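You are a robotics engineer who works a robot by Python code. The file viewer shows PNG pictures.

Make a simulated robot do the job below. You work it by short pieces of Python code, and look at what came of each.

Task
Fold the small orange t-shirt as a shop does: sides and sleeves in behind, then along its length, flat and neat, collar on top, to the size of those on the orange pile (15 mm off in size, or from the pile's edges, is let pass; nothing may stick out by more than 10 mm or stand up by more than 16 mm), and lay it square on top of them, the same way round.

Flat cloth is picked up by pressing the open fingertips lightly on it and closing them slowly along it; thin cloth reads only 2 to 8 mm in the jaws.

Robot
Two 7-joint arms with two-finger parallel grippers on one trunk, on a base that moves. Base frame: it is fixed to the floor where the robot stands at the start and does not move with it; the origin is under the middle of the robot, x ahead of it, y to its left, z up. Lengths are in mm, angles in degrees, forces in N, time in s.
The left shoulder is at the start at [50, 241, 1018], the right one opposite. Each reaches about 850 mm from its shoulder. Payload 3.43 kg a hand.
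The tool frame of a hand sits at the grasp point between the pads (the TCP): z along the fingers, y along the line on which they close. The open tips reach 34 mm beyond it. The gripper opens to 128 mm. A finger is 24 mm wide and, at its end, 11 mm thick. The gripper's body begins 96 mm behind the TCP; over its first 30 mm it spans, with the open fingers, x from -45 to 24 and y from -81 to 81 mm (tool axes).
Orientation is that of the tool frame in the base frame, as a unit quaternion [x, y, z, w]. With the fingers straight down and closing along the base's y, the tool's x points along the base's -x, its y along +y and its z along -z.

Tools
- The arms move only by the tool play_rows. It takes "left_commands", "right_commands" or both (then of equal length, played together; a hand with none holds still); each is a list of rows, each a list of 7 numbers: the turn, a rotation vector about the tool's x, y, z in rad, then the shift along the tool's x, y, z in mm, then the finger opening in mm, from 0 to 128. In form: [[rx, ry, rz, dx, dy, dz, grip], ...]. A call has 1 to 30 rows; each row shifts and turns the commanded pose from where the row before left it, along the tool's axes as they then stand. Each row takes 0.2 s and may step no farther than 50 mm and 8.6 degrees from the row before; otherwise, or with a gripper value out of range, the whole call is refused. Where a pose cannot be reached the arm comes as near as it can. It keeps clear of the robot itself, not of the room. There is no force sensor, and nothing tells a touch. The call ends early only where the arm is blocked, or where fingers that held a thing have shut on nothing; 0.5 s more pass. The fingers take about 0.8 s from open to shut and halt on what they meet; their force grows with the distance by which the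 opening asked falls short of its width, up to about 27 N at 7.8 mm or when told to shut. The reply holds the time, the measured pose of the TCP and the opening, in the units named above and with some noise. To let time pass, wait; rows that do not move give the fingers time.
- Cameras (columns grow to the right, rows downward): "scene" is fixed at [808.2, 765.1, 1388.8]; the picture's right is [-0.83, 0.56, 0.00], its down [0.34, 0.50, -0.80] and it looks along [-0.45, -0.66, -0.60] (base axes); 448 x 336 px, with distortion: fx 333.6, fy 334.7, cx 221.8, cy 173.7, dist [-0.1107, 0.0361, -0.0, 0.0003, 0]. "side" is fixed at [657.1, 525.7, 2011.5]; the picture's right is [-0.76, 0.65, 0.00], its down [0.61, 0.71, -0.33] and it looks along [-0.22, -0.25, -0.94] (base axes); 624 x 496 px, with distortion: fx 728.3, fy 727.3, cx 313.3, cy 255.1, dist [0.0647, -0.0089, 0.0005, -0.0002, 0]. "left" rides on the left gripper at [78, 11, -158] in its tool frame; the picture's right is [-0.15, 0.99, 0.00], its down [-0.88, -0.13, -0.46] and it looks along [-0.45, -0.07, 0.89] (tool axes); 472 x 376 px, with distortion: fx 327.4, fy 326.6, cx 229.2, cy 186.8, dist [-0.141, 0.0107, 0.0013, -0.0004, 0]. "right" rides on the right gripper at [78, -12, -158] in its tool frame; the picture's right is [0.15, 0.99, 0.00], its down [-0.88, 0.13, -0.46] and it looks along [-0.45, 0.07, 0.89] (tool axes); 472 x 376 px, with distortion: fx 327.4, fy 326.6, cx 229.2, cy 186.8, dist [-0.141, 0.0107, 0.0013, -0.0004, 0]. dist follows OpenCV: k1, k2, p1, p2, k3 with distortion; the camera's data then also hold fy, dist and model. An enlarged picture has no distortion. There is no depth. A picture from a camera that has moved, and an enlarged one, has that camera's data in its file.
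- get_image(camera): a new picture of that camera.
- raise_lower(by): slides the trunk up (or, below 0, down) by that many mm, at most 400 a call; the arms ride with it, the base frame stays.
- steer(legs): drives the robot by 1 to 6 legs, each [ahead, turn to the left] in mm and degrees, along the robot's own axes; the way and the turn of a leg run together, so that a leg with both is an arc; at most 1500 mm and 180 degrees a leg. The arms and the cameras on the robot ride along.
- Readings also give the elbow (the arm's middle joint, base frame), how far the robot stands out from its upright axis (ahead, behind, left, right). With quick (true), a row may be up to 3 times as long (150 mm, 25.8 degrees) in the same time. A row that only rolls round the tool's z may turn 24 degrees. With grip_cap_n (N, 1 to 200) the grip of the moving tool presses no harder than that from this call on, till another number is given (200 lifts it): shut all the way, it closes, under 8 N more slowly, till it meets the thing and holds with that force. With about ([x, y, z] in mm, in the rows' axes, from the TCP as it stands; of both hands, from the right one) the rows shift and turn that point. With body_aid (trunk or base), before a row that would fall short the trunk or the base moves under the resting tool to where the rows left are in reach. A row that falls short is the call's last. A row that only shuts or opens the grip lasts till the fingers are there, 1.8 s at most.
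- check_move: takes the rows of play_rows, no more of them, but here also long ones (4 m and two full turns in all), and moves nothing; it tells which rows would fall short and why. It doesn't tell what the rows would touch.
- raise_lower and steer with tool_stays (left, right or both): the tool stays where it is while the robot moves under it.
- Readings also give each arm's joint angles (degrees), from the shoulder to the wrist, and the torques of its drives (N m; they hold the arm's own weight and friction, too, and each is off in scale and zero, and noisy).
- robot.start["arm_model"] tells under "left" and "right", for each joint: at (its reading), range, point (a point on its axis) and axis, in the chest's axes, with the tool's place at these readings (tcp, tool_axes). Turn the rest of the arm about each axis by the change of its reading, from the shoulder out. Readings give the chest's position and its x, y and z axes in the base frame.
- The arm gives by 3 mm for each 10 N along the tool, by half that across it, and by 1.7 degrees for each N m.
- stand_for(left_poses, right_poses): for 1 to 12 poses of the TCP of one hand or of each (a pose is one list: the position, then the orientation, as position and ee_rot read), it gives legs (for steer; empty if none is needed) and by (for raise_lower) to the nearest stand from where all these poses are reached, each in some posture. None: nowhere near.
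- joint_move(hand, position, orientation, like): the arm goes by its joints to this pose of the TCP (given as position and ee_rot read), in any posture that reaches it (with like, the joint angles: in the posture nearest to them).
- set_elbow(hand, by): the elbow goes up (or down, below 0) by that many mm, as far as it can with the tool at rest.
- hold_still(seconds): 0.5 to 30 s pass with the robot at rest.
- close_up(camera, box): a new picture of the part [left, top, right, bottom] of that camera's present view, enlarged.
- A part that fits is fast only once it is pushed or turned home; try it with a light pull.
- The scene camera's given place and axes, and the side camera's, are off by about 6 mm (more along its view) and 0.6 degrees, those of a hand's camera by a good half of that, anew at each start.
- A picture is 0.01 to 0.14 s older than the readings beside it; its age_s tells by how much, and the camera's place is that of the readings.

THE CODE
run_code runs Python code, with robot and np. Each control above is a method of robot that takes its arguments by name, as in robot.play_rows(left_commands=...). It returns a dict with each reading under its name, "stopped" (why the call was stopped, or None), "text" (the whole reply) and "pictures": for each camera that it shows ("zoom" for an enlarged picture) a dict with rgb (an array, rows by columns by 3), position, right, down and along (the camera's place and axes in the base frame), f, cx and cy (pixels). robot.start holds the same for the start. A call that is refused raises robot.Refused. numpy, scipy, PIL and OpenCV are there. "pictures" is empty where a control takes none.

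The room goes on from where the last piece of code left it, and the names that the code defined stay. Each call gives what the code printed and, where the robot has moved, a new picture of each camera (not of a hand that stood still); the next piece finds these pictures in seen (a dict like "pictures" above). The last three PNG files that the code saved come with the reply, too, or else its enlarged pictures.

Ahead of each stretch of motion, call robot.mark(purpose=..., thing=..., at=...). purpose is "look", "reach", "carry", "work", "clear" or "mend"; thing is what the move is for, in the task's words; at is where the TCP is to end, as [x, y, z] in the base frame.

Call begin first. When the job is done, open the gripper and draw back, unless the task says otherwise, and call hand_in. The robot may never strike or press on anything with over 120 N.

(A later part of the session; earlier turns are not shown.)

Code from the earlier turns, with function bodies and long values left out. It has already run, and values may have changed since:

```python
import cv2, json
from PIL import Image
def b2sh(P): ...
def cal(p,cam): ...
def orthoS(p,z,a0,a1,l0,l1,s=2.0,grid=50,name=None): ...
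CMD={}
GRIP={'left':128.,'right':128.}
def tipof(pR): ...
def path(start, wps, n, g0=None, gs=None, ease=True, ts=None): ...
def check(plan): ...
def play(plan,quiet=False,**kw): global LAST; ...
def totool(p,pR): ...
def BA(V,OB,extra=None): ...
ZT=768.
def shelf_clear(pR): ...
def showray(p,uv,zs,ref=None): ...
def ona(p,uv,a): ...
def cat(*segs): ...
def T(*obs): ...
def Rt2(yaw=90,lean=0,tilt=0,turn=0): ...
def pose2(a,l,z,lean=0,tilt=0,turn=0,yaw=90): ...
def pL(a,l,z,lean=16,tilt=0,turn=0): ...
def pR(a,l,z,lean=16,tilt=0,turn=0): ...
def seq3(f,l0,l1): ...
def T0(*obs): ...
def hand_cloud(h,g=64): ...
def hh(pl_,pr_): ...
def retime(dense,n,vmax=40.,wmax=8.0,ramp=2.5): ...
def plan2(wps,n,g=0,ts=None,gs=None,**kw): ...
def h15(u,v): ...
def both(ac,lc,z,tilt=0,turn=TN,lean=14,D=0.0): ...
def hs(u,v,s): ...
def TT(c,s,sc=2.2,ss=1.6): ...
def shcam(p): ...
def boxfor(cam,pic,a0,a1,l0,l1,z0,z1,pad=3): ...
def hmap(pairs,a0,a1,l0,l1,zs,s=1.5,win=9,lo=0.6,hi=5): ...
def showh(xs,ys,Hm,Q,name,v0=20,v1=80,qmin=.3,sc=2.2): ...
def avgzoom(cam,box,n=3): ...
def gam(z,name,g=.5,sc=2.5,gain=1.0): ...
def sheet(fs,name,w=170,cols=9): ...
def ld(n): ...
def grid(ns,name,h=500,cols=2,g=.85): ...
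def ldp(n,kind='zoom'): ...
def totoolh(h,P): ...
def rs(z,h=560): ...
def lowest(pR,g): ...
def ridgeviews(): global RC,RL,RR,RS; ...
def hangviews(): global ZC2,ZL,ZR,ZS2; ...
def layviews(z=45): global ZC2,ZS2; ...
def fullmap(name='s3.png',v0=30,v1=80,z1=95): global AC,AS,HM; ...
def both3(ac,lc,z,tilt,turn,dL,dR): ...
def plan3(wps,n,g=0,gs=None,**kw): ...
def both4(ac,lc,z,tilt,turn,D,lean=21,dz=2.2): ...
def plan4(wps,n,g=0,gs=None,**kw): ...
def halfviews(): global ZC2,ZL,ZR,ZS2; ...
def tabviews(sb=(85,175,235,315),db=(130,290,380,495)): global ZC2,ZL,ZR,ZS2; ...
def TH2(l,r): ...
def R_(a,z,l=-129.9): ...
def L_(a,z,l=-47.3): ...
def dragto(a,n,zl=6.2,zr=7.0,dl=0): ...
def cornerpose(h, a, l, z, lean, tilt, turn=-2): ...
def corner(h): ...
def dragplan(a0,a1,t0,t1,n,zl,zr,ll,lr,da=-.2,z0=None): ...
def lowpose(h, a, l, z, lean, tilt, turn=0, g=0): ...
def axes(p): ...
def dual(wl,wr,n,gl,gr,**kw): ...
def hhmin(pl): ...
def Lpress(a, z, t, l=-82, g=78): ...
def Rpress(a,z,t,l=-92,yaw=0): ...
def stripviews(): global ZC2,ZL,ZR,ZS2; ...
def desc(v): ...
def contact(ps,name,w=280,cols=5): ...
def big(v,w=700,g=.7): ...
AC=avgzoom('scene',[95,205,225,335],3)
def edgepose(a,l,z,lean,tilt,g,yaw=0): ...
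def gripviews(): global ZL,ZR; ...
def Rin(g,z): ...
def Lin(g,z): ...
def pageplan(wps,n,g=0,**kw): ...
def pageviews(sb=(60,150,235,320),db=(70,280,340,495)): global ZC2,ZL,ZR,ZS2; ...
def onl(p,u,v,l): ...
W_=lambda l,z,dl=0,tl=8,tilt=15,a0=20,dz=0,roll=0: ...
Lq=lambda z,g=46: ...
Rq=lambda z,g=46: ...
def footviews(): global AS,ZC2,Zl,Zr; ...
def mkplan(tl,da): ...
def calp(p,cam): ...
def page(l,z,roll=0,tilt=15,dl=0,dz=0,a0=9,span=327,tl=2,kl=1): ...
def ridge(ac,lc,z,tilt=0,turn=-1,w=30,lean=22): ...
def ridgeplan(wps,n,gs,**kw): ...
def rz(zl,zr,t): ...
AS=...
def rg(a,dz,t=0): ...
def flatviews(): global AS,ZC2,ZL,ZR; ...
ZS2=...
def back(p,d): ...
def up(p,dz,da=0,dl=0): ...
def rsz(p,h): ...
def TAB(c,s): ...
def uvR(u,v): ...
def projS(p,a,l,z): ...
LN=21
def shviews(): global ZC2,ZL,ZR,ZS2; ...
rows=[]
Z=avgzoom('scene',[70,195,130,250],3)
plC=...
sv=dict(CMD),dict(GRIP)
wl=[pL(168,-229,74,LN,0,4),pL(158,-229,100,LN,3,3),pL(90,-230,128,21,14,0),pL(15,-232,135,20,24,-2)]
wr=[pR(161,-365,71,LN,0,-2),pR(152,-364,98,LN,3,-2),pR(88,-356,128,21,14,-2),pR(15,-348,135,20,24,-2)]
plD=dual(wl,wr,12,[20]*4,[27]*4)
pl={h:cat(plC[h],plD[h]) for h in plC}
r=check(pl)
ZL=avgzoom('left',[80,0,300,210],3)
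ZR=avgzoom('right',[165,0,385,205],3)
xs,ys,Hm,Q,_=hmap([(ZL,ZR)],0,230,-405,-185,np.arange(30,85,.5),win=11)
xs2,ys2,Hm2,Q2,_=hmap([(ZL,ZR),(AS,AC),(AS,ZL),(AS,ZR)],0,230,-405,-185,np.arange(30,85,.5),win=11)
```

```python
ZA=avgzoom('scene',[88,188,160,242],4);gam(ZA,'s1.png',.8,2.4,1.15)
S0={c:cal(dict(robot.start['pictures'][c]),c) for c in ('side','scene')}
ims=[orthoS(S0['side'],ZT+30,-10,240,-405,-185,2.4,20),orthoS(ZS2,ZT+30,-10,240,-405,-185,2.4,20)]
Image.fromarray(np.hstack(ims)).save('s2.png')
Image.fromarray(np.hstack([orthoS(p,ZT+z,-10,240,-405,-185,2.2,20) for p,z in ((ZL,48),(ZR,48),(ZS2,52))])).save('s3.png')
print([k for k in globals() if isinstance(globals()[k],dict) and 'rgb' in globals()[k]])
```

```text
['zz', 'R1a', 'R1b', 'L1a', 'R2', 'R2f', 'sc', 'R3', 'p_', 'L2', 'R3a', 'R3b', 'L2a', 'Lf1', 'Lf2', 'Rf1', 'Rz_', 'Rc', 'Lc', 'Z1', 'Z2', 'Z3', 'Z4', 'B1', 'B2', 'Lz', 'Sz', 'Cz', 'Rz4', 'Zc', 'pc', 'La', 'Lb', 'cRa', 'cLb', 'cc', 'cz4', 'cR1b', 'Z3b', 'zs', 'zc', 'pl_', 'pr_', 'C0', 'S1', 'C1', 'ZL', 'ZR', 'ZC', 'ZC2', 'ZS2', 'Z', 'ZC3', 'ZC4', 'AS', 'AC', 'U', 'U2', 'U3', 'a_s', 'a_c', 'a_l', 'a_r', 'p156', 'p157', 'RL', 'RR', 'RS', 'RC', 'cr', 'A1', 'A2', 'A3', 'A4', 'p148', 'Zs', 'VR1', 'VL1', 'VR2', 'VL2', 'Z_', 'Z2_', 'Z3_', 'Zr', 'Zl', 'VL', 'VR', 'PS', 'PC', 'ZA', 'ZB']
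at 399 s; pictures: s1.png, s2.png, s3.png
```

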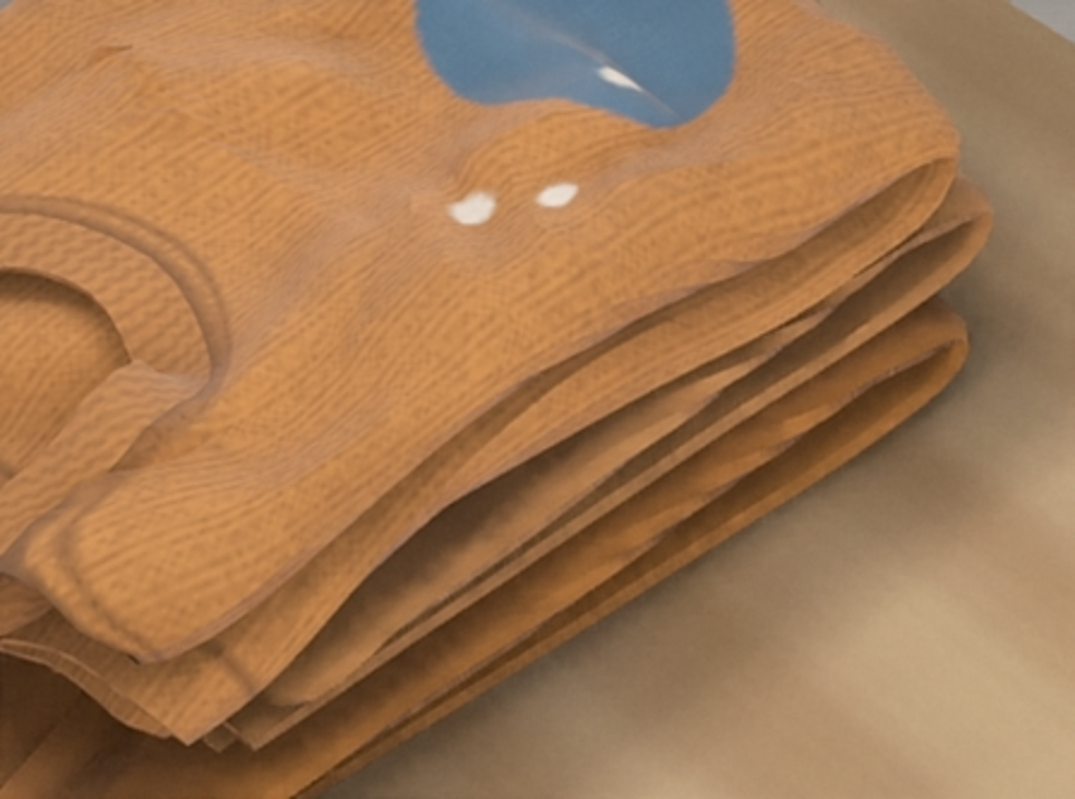

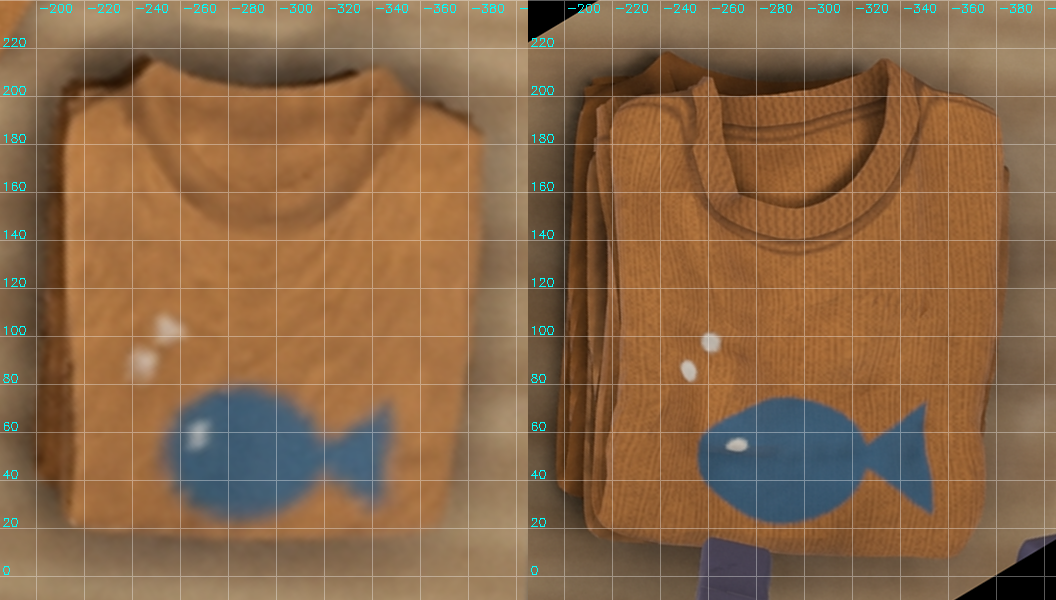

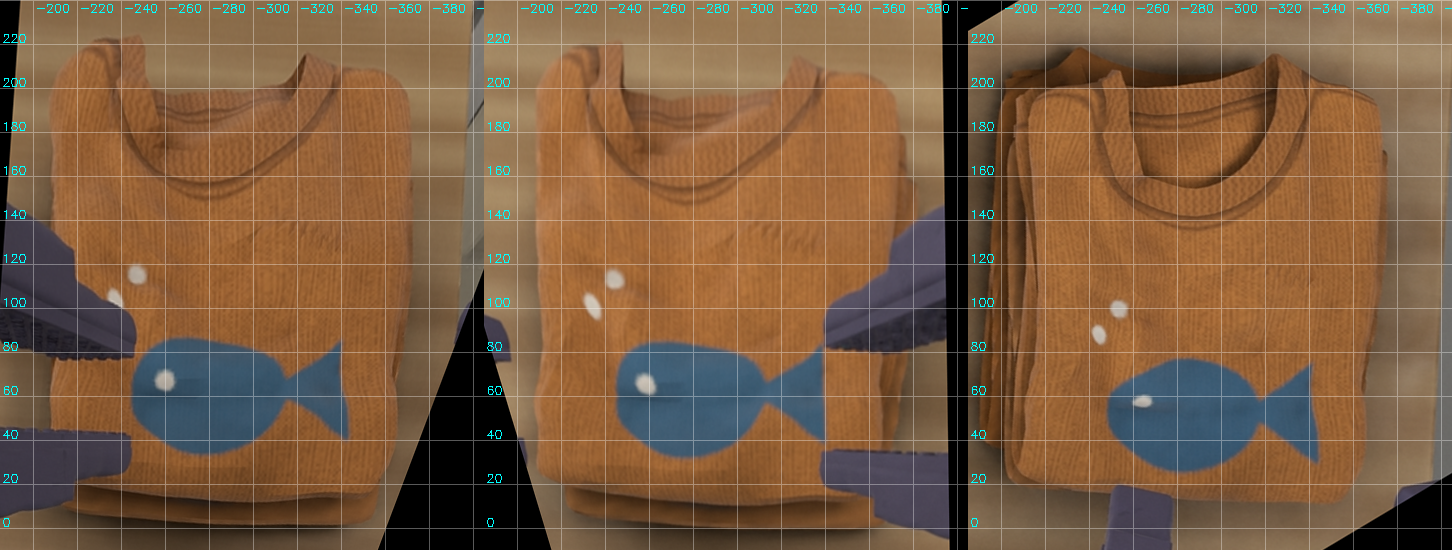

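```python
LN=12
wl=[pL(70,-232,125,18,14,-1),pL(130,-233,102,LN,4,0),pL(151,-233,84,LN,0,0),pL(151,-233,72,LN,0,0)]
wr=[pR(58,-348,125,18,14,-1),pR(102,-347,100,LN,4,-1),pR(117.5,-347,80,LN,0,-1),pR(117.5,-347,67,LN,0,-1)]
wl2=[pL(151,-233,62,LN,0,0),pL(151,-232,57,LN,0,0),pL(150,-228.5,56,LN,0,.5),pL(149,-225,56,LN,0,1)]
wr2=[pR(117.5,-347,58,LN,0,-1),pR(117,-347.5,53.5,LN,0,-1.2),pR(113.5,-351,53,LN,0,-2.6),pR(110,-355,53,LN,0,-4.2)]
plA=dual(wl,wr,11,[40,51,51,51],[80,114,114,114])
sv=dict(CMD),dict(GRIP)
for h in plA:CMD[h]=plA[h][0][-1];GRIP[h]=plA[h][1][-1]
ts=np.array([0,.2,.4,.7,1.])
plB={'left':path(CMD['left'],wl2,10,51,[51]*4,True,ts),'right':path(CMD['right'],wr2,10,114,[114]*4,True,ts)}
CMD.update(sv[0]);GRIP.update(sv[1])
pl={h:cat(plA[h],plB[h]) for h in plA}
r=check(pl);print(hhmin(pl),plA['right'][1])
def ftips(p,g):
    P=b2sh(p[0]+np.array([[0,y,34] for y in(-g/2-5.5,g/2+5.5)])@p[1].T);P[:,2]-=ZT;return P.round(1).tolist()
for p in wl2:print(ftips(p,51),lowest(p,51))
for p in wr2:print(ftips(p,114),lowest(p,114))
print([lowest(p,g)[2] for p,g in zip(*plA['right'])])
```

```text
left_commands 21 max step 21.7 3.8
right_commands 21 max step 17.9 3.8
every row is in reach
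11 [33.070734790219944, 46.72988806821481, 65.32151336326339, 82.404773346919, 93.03271349142558, 103.44809483304206, 114.0, 114.0, 114.0, 114.0, 114.0]
[[182.0, -233.0, 62.0], [120.0, -233.0, 62.0]] [ 187.5 -221.3   59.5]
[[182.0, -232.0, 57.0], [120.0, -232.0, 57.0]] [ 187.5 -220.3   54.5]
[[181.0, -228.2, 56.0], [119.0, -228.8, 56.0]] [ 186.4 -216.4   53.5]
[[180.0, -224.5, 56.0], [118.0, -225.5, 56.0]] [ 185.3 -212.6   53.5]
[[55.0, -345.9, 58.0], [180.0, -348.1, 58.0]] [  49.3 -357.5   55.5]
[[54.5, -346.2, 53.5], [179.5, -348.8, 53.5]] [  48.8 -357.8   51. ]
[[51.1, -348.2, 53.0], [175.9, -353.8, 53.0]] [  45.  -359.6   50.5]
[[47.7, -350.4, 53.0], [172.3, -359.6, 53.0]] [  41.3 -361.7   50.5]
[np.float64(120.0), np.float64(116.8), np.float64(112.4), np.float64(108.3), np.float64(104.4), np.float64(99.4), np.float64(92.6), np.float64(85.1), np.float64(74.7), np.float64(66.9), np.float64(64.5)]
at 399 s; pictures: scene, side
```

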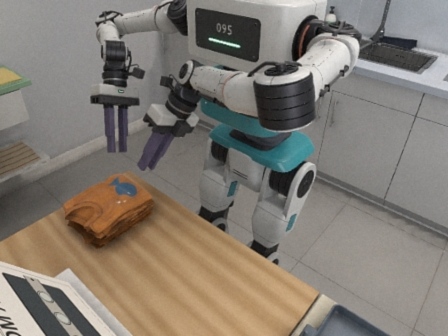

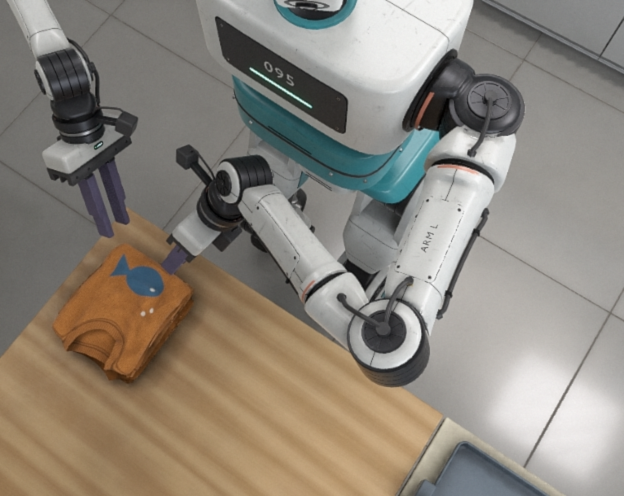

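```python
LN=15.5
wl=[pL(70,-232,125,19,14,-1),pL(130,-234,102,LN,4,0),pL(151,-234,84,LN,0,0),pL(151,-234,72,LN,0,0)]
wr=[pR(58,-348,125,19,14,-1),pR(102,-346,100,LN,4,-1),pR(117.5,-346,80,LN,0,-1),pR(117.5,-346,67,LN,0,-1)]
wl2=[pL(151,-234,62,LN,0,0),pL(151,-233,57,LN,0,0),pL(150,-229.5,56,LN,0,.5),pL(149,-226,56,LN,0,1)]
wr2=[pR(117.5,-346,58,LN,0,-1),pR(117,-346.5,53.5,LN,0,-1.2),pR(113.5,-350,53,LN,0,-2.6),pR(110,-354,53,LN,0,-4.2)]
plA=dual(wl,wr,11,[40,51,51,51],[90,114,114,114])
sv=dict(CMD),dict(GRIP)
for h in plA:CMD[h]=plA[h][0][-1];GRIP[h]=plA[h][1][-1]
plB={'left':path(CMD['left'],wl2,10,51,[51]*4,True,ts),'right':path(CMD['right'],wr2,10,114,[114]*4,True,ts)}
CMD.update(sv[0]);GRIP.update(sv[1])
pl={h:cat(plA[h],plB[h]) for h in plA}
r=check(pl);print(hhmin(pl))
if 'every row is in reach' in r['text'] and hhmin(pl)>=24:
    robot.mark(purpose='reach',thing='shoulders of the small orange t-shirt',at=list(map(float,plA['right'][0][-1][0])))
    play(plA,quiet=True)
    robot.mark(purpose='work',thing='shoulders of the small orange t-shirt',at=list(map(float,plB['right'][0][-1][0])))
    play(plB)
    ZC2=avgzoom('scene',[45,160,175,265],2);gam(ZC2,'s1.png',.9,2.2,1.1)
    ZS2=avgzoom('side',[25,235,205,400],2);gam(ZS2,'s2.png',.9,1.6,1.1)
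    ZL=avgzoom('left',[100,0,472,280],2);ZR=avgzoom('right',[40,0,412,280],2)
    Image.fromarray(np.hstack([orthoS(p,ZT+52,0,230,-405,-185,2.3,20) for p in (ZL,ZR,ZS2)])).save('s3.png')
```

```text
left_commands 21 max step 21.7 3.6
right_commands 21 max step 18.6 3.6
every row is in reach
36
left tip [ 148.8 -225.9   54.9] err [-0.1  0.1 -1.1] rot [0.1 0.1 0. ] gap 51.1 q [  82.   11. -100.   73.  -88.   62.  -23.] tq [14.34, 0.16, 9.34, 1.26, 0.0, -0.28, 0.0]
right tip [ 110.7 -353.7   51.4] err [ 0.8  0.3 -1.6] rot [ 0.1 -0.   0.3] gap 114.0 q [  60.   44.  -69.   93. -100.   79.  -47.] tq [12.1, 1.98, 5.93, 1.28, 0.25, -0.04, 0.03]
clock 404.0 stopped None chest [208.9, 61.7, 1200.5] [209.6, 61.7, 13.8]
at 404 s; pictures: scene, right, left, side, s1.png, s2.png, s3.png
```

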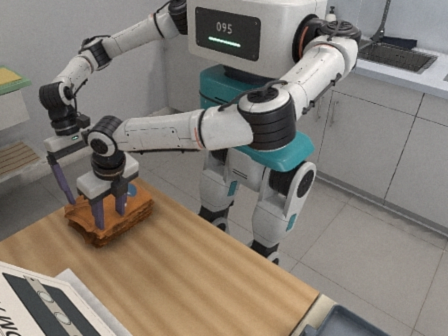

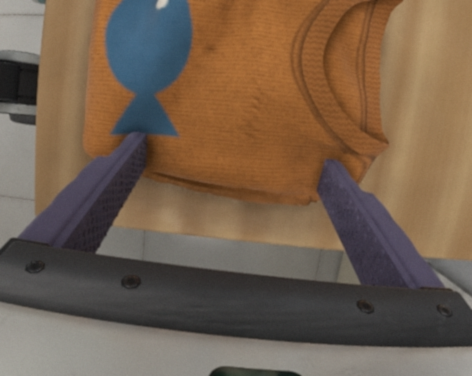

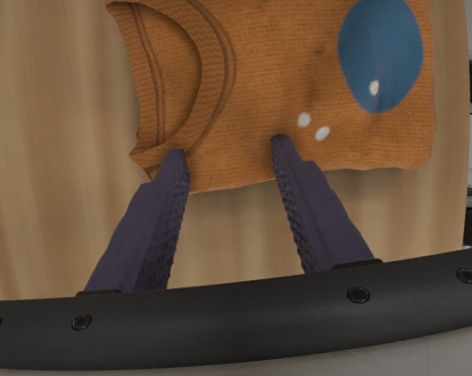

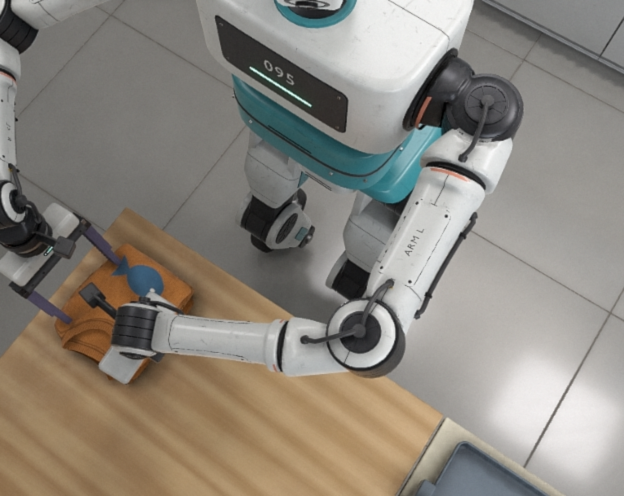

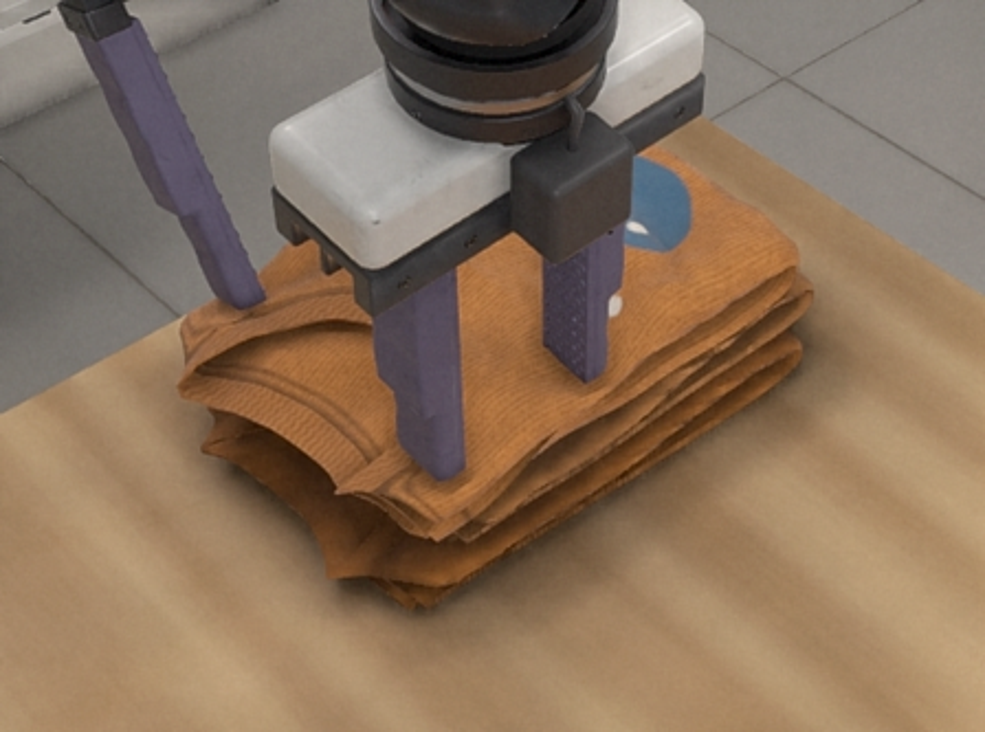

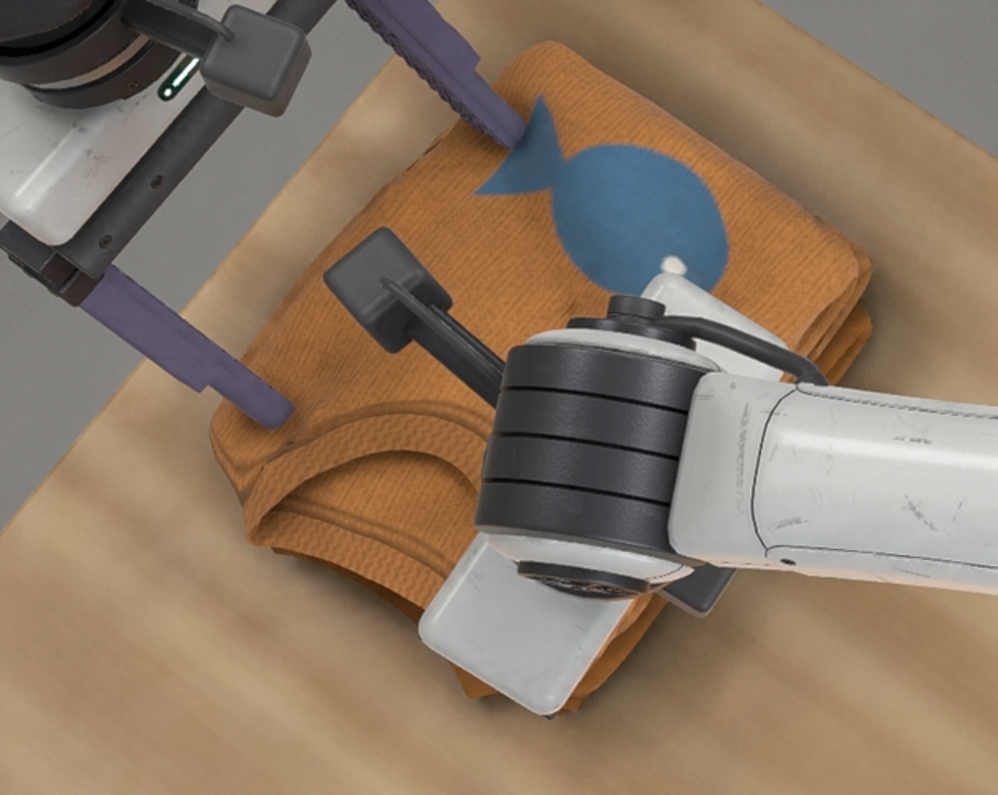

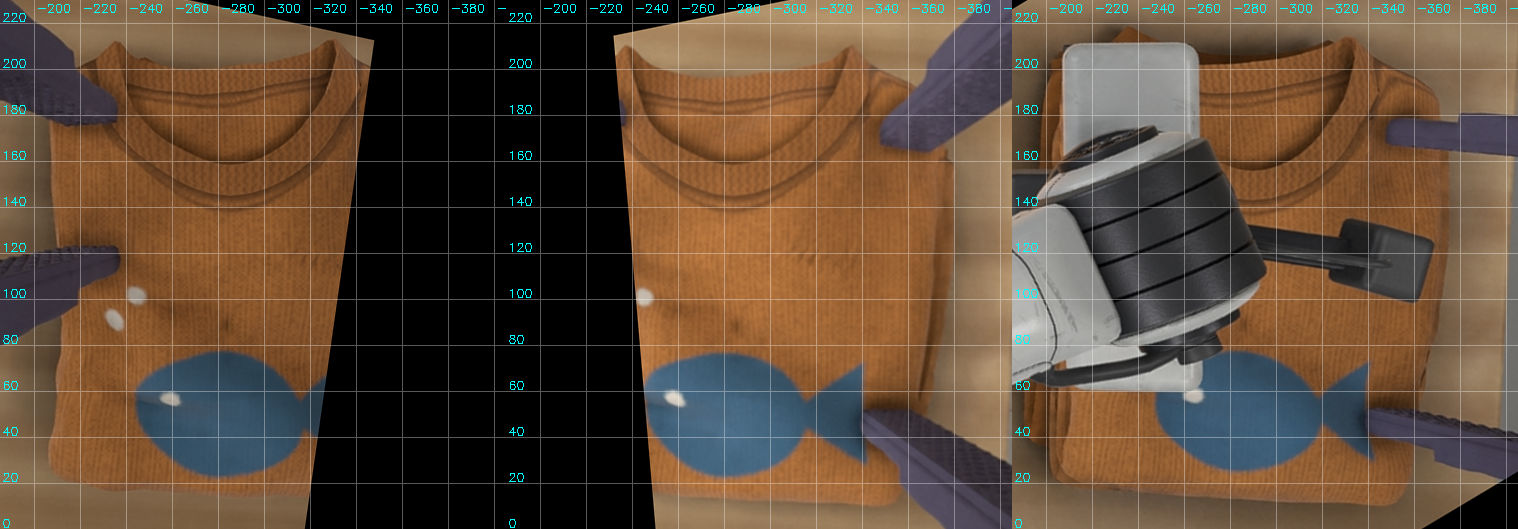

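```python
wl2=[pL(149,-226,55,LN,0,1),pL(147,-228,54.5,LN,0,.5),pL(144.5,-230.5,54.5,LN,0,0)]
wr2=[pR(110,-354,50.5,LN,0,-4.2),pR(106.5,-356.5,50,LN,0,-4.5),pR(102.5,-359,50,LN,0,-4.8)]
ts3=np.array([0,.25,.62,1.])
plB={'left':path(CMD['left'],wl2,7,51,[51]*3,True,ts3),'right':path(CMD['right'],wr2,7,114,[114]*3,True,ts3)}
r=check(plB);print(hhmin(plB),ftips(wr2[-1],114),lowest(wr2[-1],114))
if 'every row is in reach' in r['text'] and hhmin(plB)>=24:
    robot.mark(purpose='work',thing='shoulders of the small orange t-shirt',at=list(map(float,plB['right'][0][-1][0])))
    play(plB)
    ZC2=avgzoom('scene',[45,160,175,265],2);gam(ZC2,'s1.png',.9,2.2,1.1)
    ZS2=avgzoom('side',[25,235,205,400],2);gam(ZS2,'s2.png',.9,1.6,1.1)
    ZL=avgzoom('left',[100,0,472,280],2);ZR=avgzoom('right',[40,0,412,280],2)
    Image.fromarray(np.hstack([orthoS(p,ZT+52,0,230,-405,-185,2.3,20) for p in (ZL,ZR,ZS2)])).save('s3.png')
```

```text
left_commands 7 max step 2.3 0.4
right_commands 7 max step 3.6 0.2
every row is in reach
54 [[40.2, -353.8, 50.0], [164.8, -364.2, 50.0]] [  33.8 -364.8   46.8]
left tip [ 144.4 -229.4   53.2] err [-0.1  1.1 -1.3] rot [ 0.1 -0.   0.2] gap 51.1 q [  82.   10. -100.   74.  -88.   62.  -23.] tq [14.22, -1.04, 9.29, 1.54, 0.02, -0.36, 0.07]
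right tip [ 103.5 -358.9   48.8] err [ 0.9  0.1 -1.2] rot [-0.1 -0.1 -0.1] gap 114.0 q [  59.   46.  -69.   95. -100.   78.  -46.] tq [11.52, 2.13, 5.96, 1.69, 0.27, -0.08, 0.06]
clock 405.6 stopped None chest [208.9, 61.7, 1200.5] [209.6, 61.7, 13.8]
at 406 s; pictures: scene, right, left, side, s1.png, s2.png, s3.png
```

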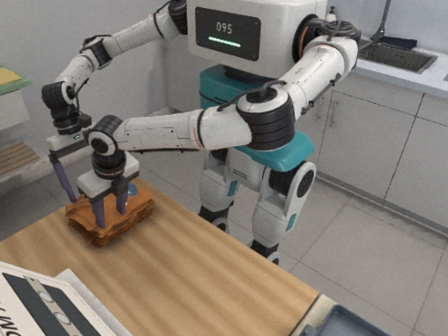

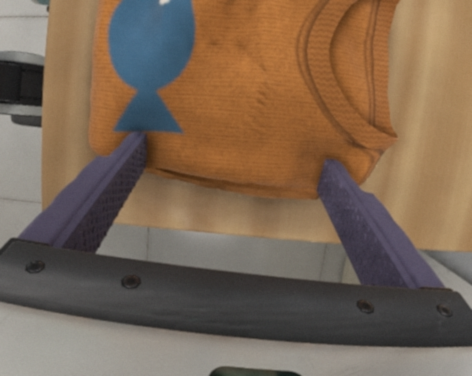

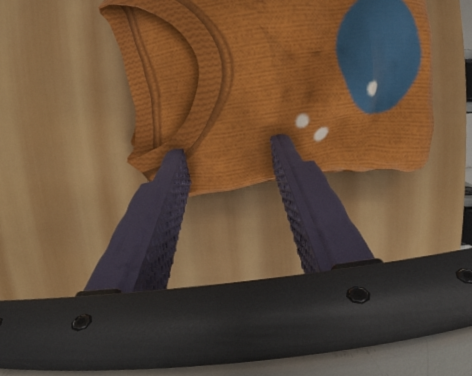

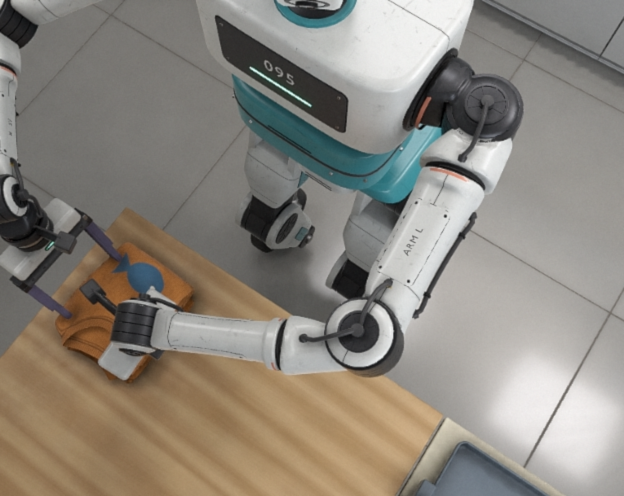

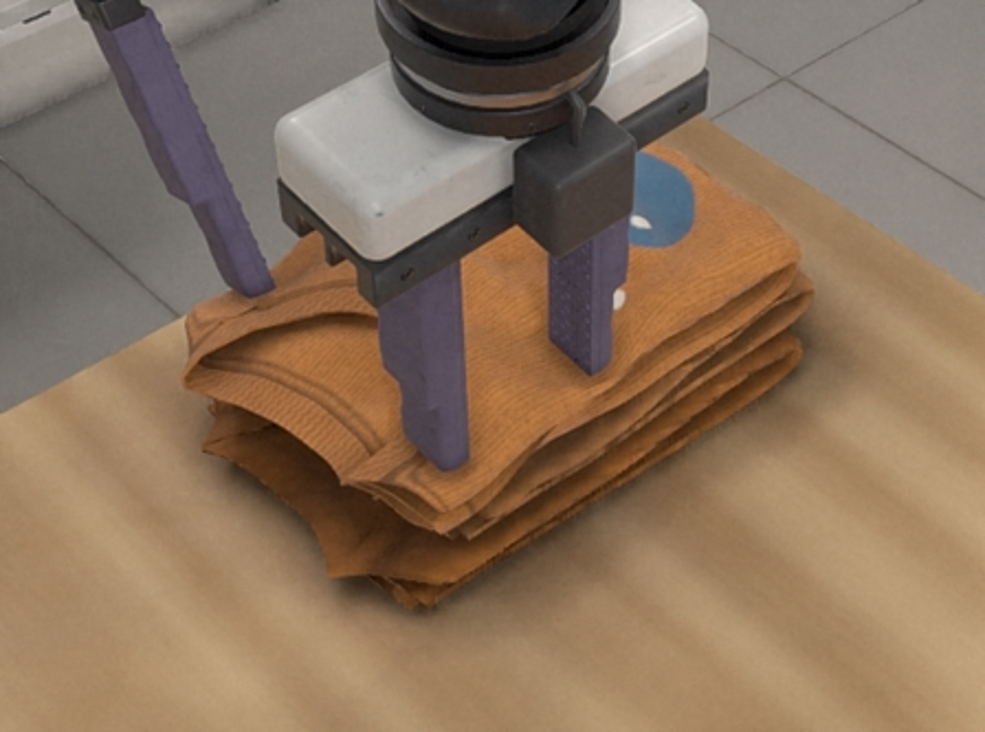

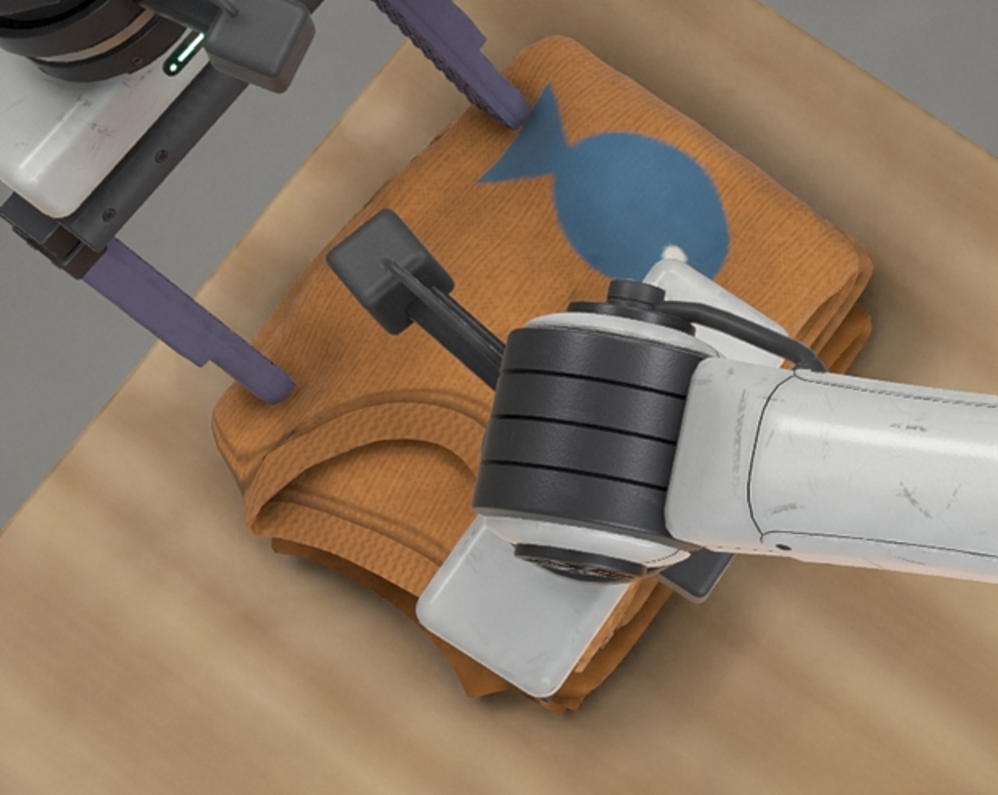

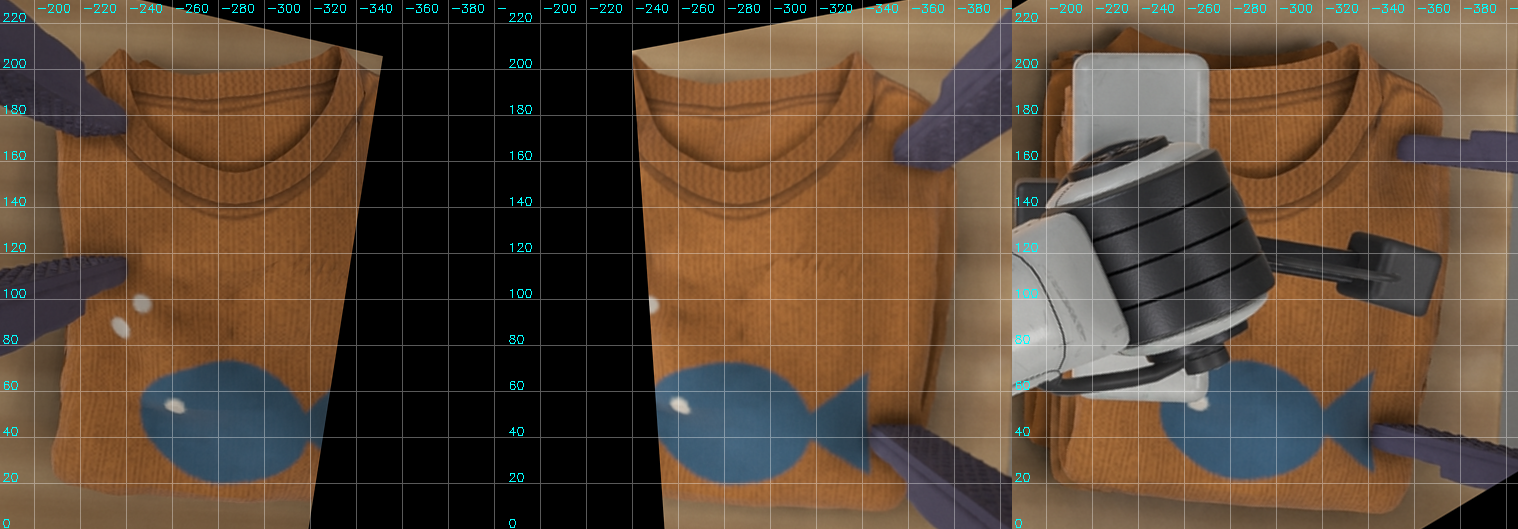

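```python
wl=[pL(144.5,-230.5,66,LN,0,0),pL(140,-230,92,LN,1,0),pL(85,-222,150,18,12,0),pL(0,-205,185,20,22,-2)]
wr=[pR(102.5,-359,62,LN,0,-4.8),pR(100,-359,90,LN,1,-4.5),pR(72,-366,148,18,9,-3),pR(35,-385,185,20,14,-2)]
plD=dual(wl,wr,13,[51,51,80,100],[114,114,108,100])
r=check(plD);print(hhmin(plD),[tipof(p).round().tolist() for p in plD['right'][0][:4]],plD['left'][1][:5])
if 'every row is in reach' in r['text'] and hhmin(plD)>=24:
    robot.mark(purpose='clear',thing='small orange t-shirt',at=list(map(float,plD['left'][0][-1][0])))
    play(plD)
    layviews(52);fullmap(v0=45,v1=75,z1=90)
```

```text
left_commands 13 max step 22.2 3.2
right_commands 13 max step 17.4 2.5
every row is in reach
56 [[102.0, -359.0, 56.0], [102.0, -359.0, 67.0], [101.0, -359.0, 85.0], [98.0, -359.0, 100.0]] [51.0, 51.0, 53.752305543425976, 61.58613048660291, 68.65567982556747]
left tip [  -0.4 -204.6  183.6] err [-0.4  0.4 -1.4] rot [-0.  0.  0.] gap 98.2 q [  99.   22. -100.  133. -118.   71.   27.] tq [9.79, 0.27, 9.08, 0.43, -0.37, -0.2, -0.01]
right tip [  36.1 -385.6  182.9] err [ 1.1 -0.6 -2.1] rot [-0.   0.1 -0.2] gap 102.0 q [ 60.  71. -57. 127. -92.  75. -43.] tq [8.33, 2.39, 5.71, -0.18, 0.22, -0.23, 0.0]
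clock 409.2 stopped None chest [209.1, 61.7, 1200.2] [209.6, 61.7, 13.8]
at 409 s; pictures: scene, right, left, side, s1.png, s2.png, s3.png
```

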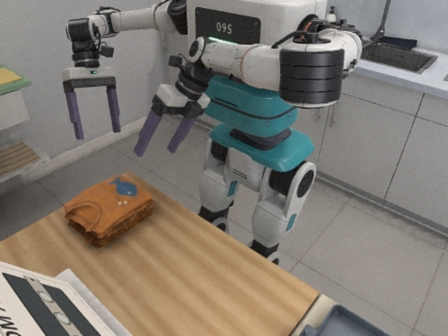

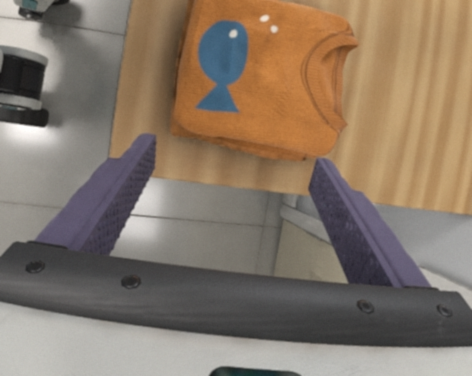

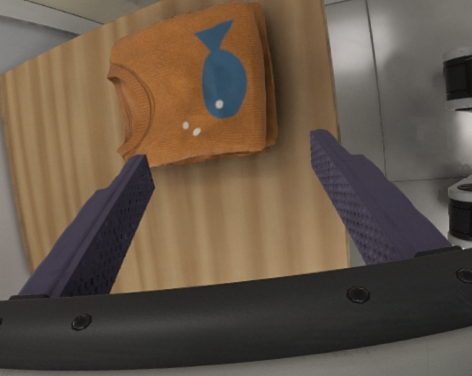

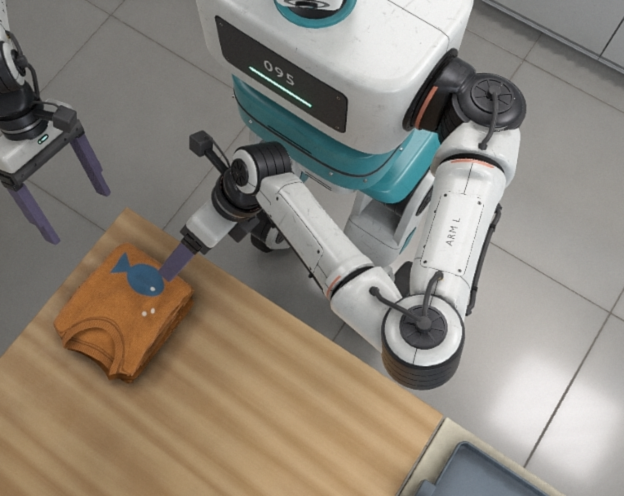

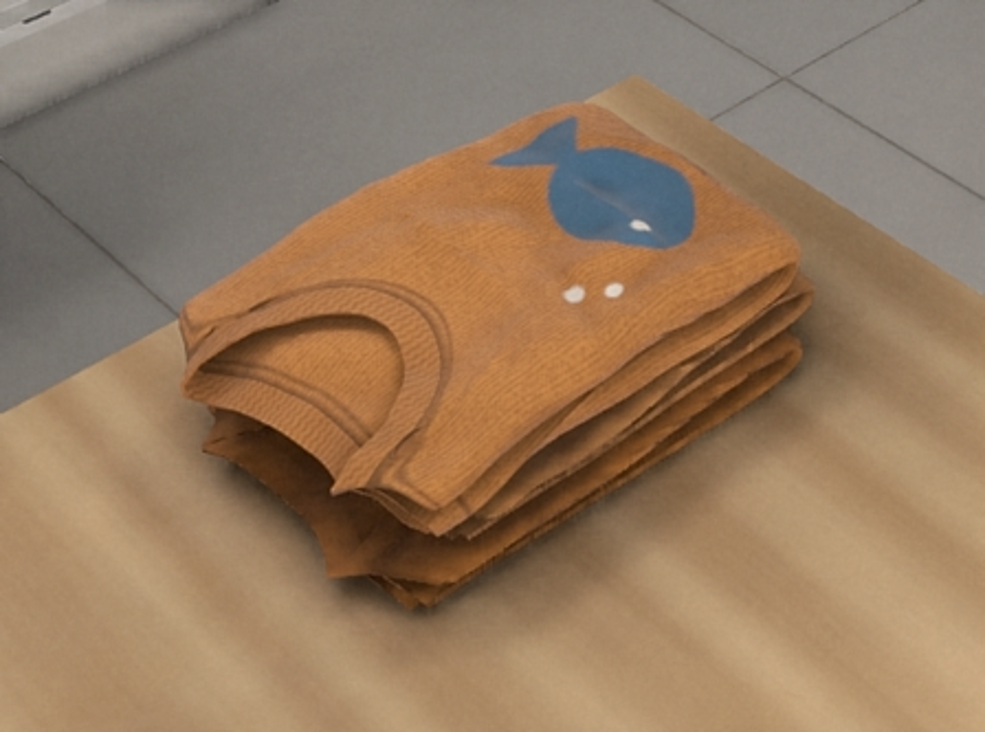

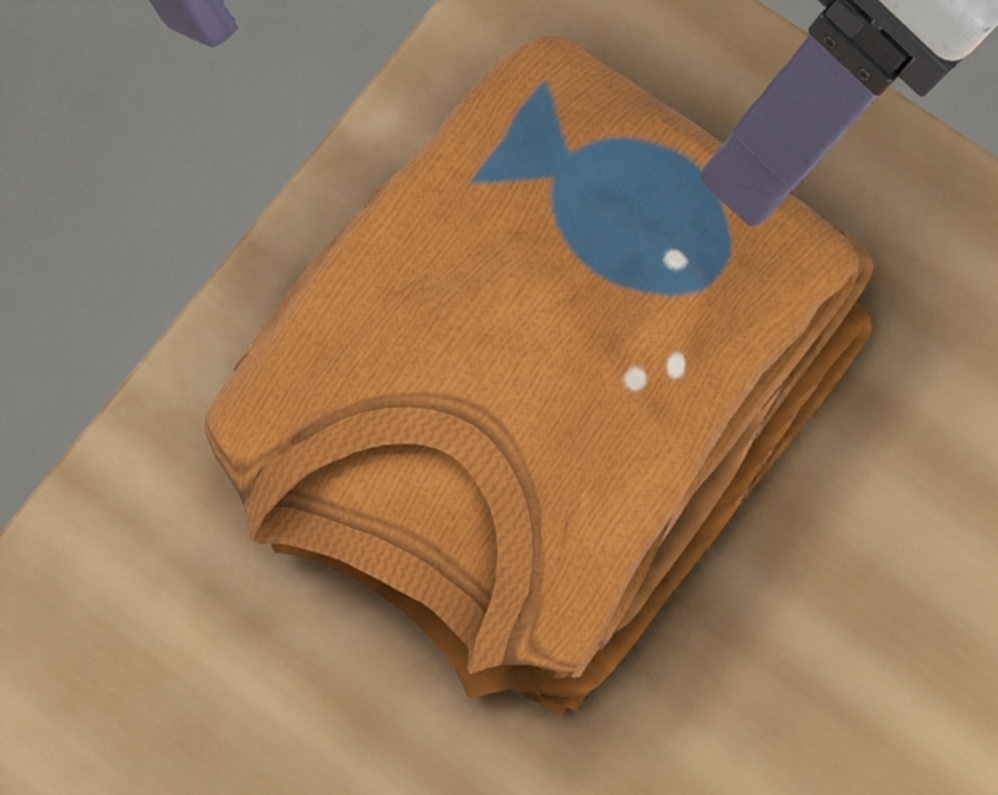

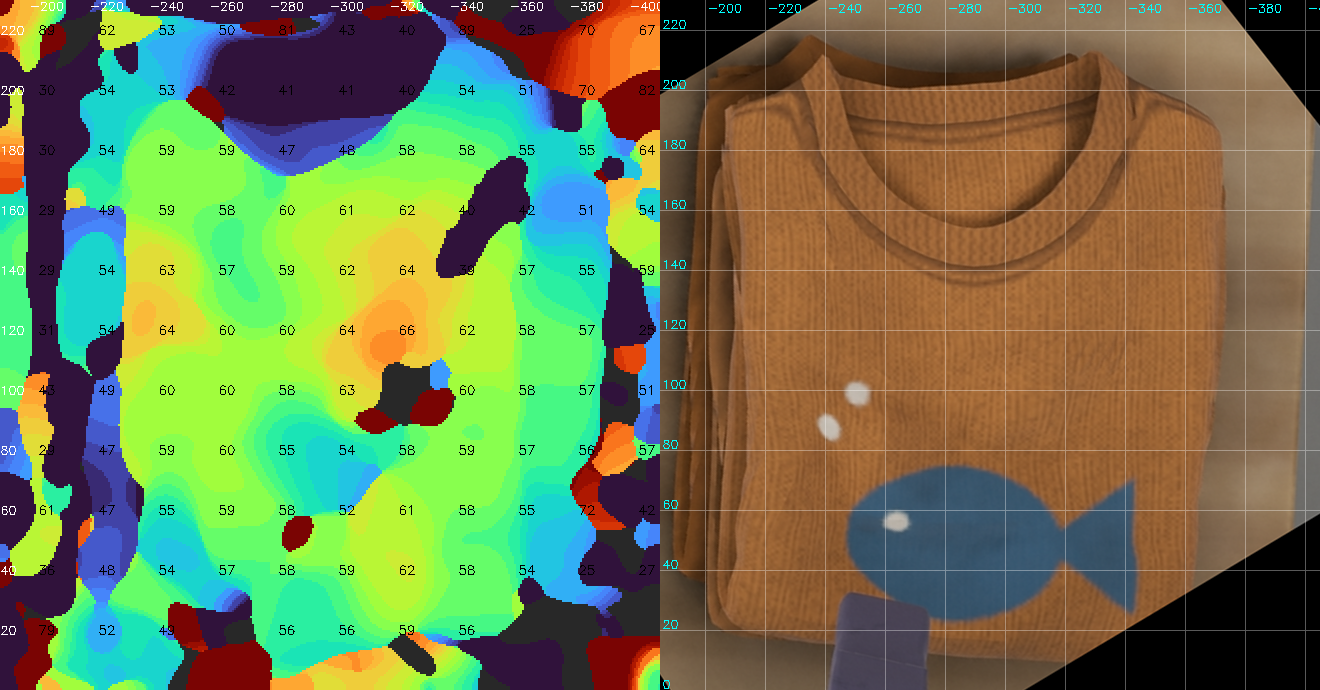

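```python
for n,(c,s) in {'rtip':((183,394),(253,541)),'ltip':((332,494),(474,672)),'rsh':((180,314),(206,424)),'lsh':((432,512),(577,674)),'hem_l':((437,535),(582,678)),'bub1':((573,294),(635,378)),'bub2':((614,290),(676,365)),'tail1':((576,116),(544,83)),'tail2':((490,164),(470,183)),'lowtipL':((331,576),(472,697)),'lowtipR':((202,450),(271,550))}.items():
    print(n,TT(c,s,2.2,1.6))
AS=avgzoom('side',[60,265,170,365],4);AC=avgzoom('scene',[70,178,145,234],4)
xs,ys,Hm,Q,_=hmap([(AS,AC)],20,180,-365,-220,np.arange(50,76,.5),win=9)
ok=Q>.3;print('median',np.median(Hm[ok]),'pct',np.percentile(Hm[ok],[5,25,75,95,99]))
Image.fromarray(np.hstack([showh(xs,ys,Hm,Q,None,50,72,.25,2.8)])).save('s1.png')
ZR=avgzoom('right',[160,0,370,170],3);ZL=avgzoom('left',[95,0,295,175],3)
Image.fromarray(np.hstack([rsz(ZL,600),rsz(ZR,600)])).save('s2.png')
ims=[orthoS(S0['side'],ZT+30,-10,240,-405,-185,2.2,20),orthoS(ZS2,ZT+49,-10,240,-405,-185,2.2,20),orthoS(ZR,ZT+49,-10,240,-405,-185,2.2,20)]
Image.fromarray(np.hstack(ims)).save('s3.png');print(b2sh(np.array(ZR['position'])))
```

```text
rtip (array([ 213.1, -334.9,   43.2]), array([0.1, 0.1]))
ltip (array([ 211.2, -239.7,   51.8]), array([0.6, 0.6]))
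rsh (array([ 189.1, -374.9,   43.1]), array([0.9, 0.9]))
lsh (array([ 193.3, -210.4,   47. ]), array([0.2, 0.2]))
hem_l (array([ 193.3, -212.1,   34.3]), array([0.2, 0.2]))
bub1 (array([  99.6, -249.3,   60.2]), array([0.3, 0.3]))
bub2 (array([  88.2, -239.9,   59.4]), array([0.1, 0.1]))
tail1 (array([  26.7, -341.1,   57.4]), array([0.1, 0.1]))
tail2 (array([  70.6, -340.3,   59.4]), array([0.6, 0.6]))
lowtipL (array([ 217.9, -249. ,    8.9]), array([0., 0.]))
lowtipR (array([ 212.1, -341.3,    9.1]), array([0.3, 0.3]))
median 59.5 pct [53.5 57.5 61.  64.5 67.5]
[ -28.11 -375.71 1151.11]
at 409 s; pictures: s1.png, s2.png, s3.png
```

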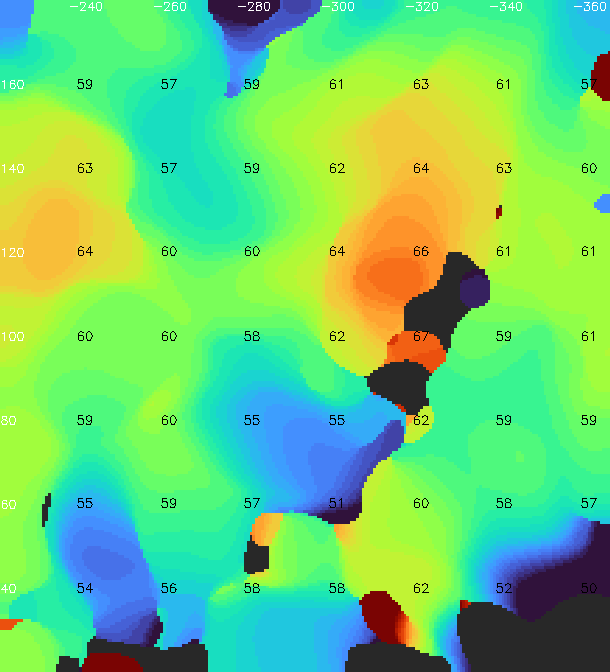

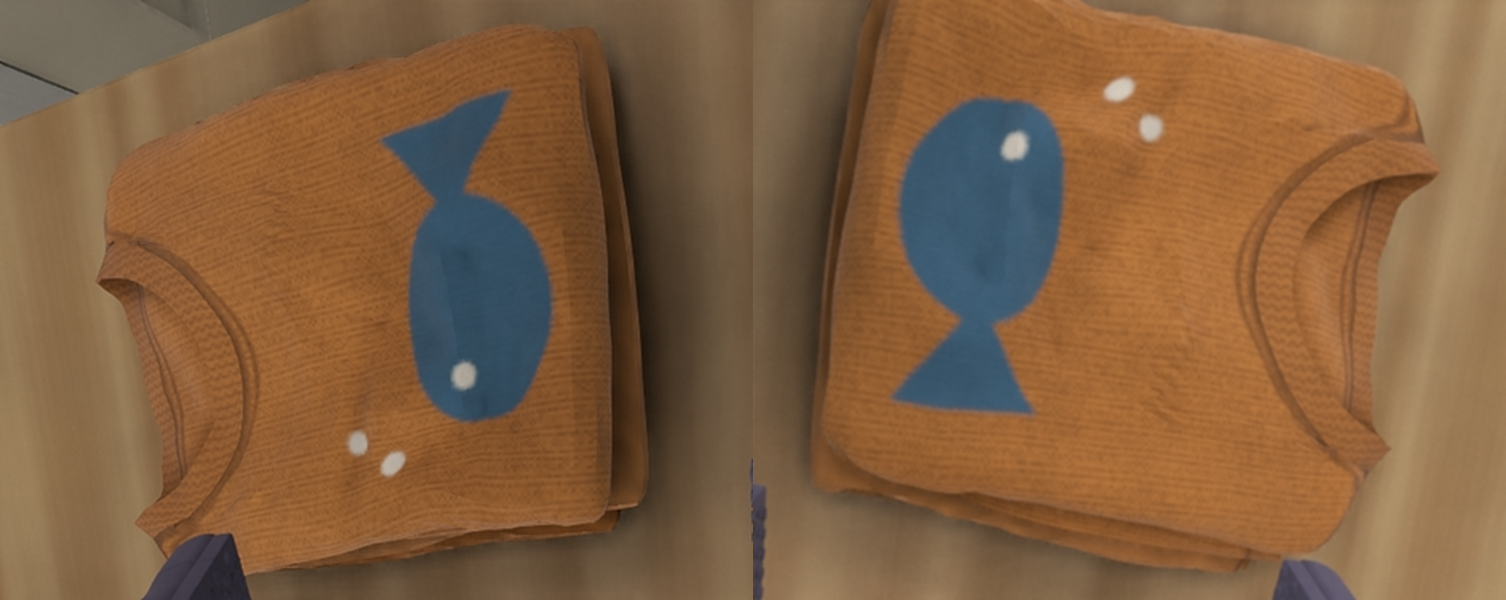

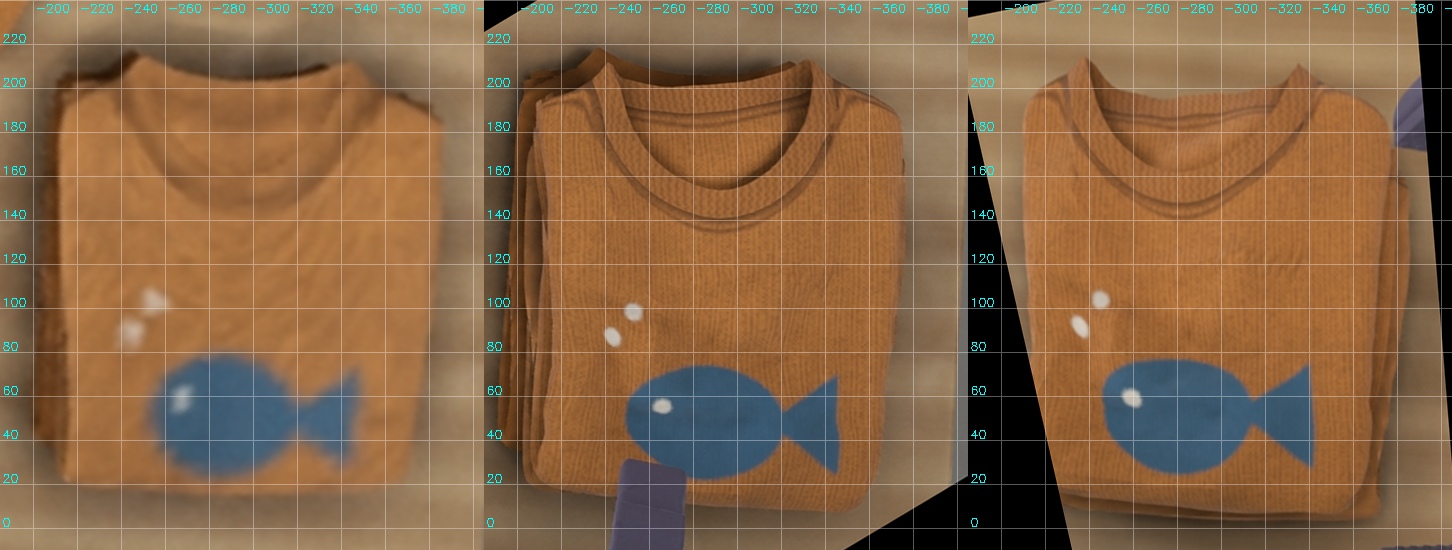

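```python
names=[k for k in globals() if isinstance(globals()[k],dict) and 'rgb' in globals()[k] and 'position' in globals()[k]]
sp=np.array(ZS2['position']);cands=[]
for k_ in names:
    p=globals()[k_]
    try:
        if np.linalg.norm(np.array(p['position'])-sp)<30:
            uv=projS(p,110,-295,30);h_,w_=p['rgb'].shape[:2]
            if 0<uv[0]<w_ and 0<uv[1]<h_:cands.append(k_)
    except Exception as e:print(k_,e)
print(cands)
ims=[]
for k_ in cands:
    im=orthoS(globals()[k_],ZT+30,-10,240,-405,-185,1.3,50).copy();cv2.putText(im,k_,(100,315),0,.6,(255,255,0),2);ims.append(im)
while len(ims)%5:ims.append(ims[0]*0)
Image.fromarray(np.vstack([np.hstack(ims[i:i+5]) for i in range(0,len(ims),5)])).save('s1.png')
```

```text
['Z2', 'B1', 'B2', 'Sz', 'cc', 'zs', 'S1', 'ZS2', 'AS', 'U2', 'a_s', 'p156', 'RS', 'PS']
at 409 s; pictures: s1.png
```

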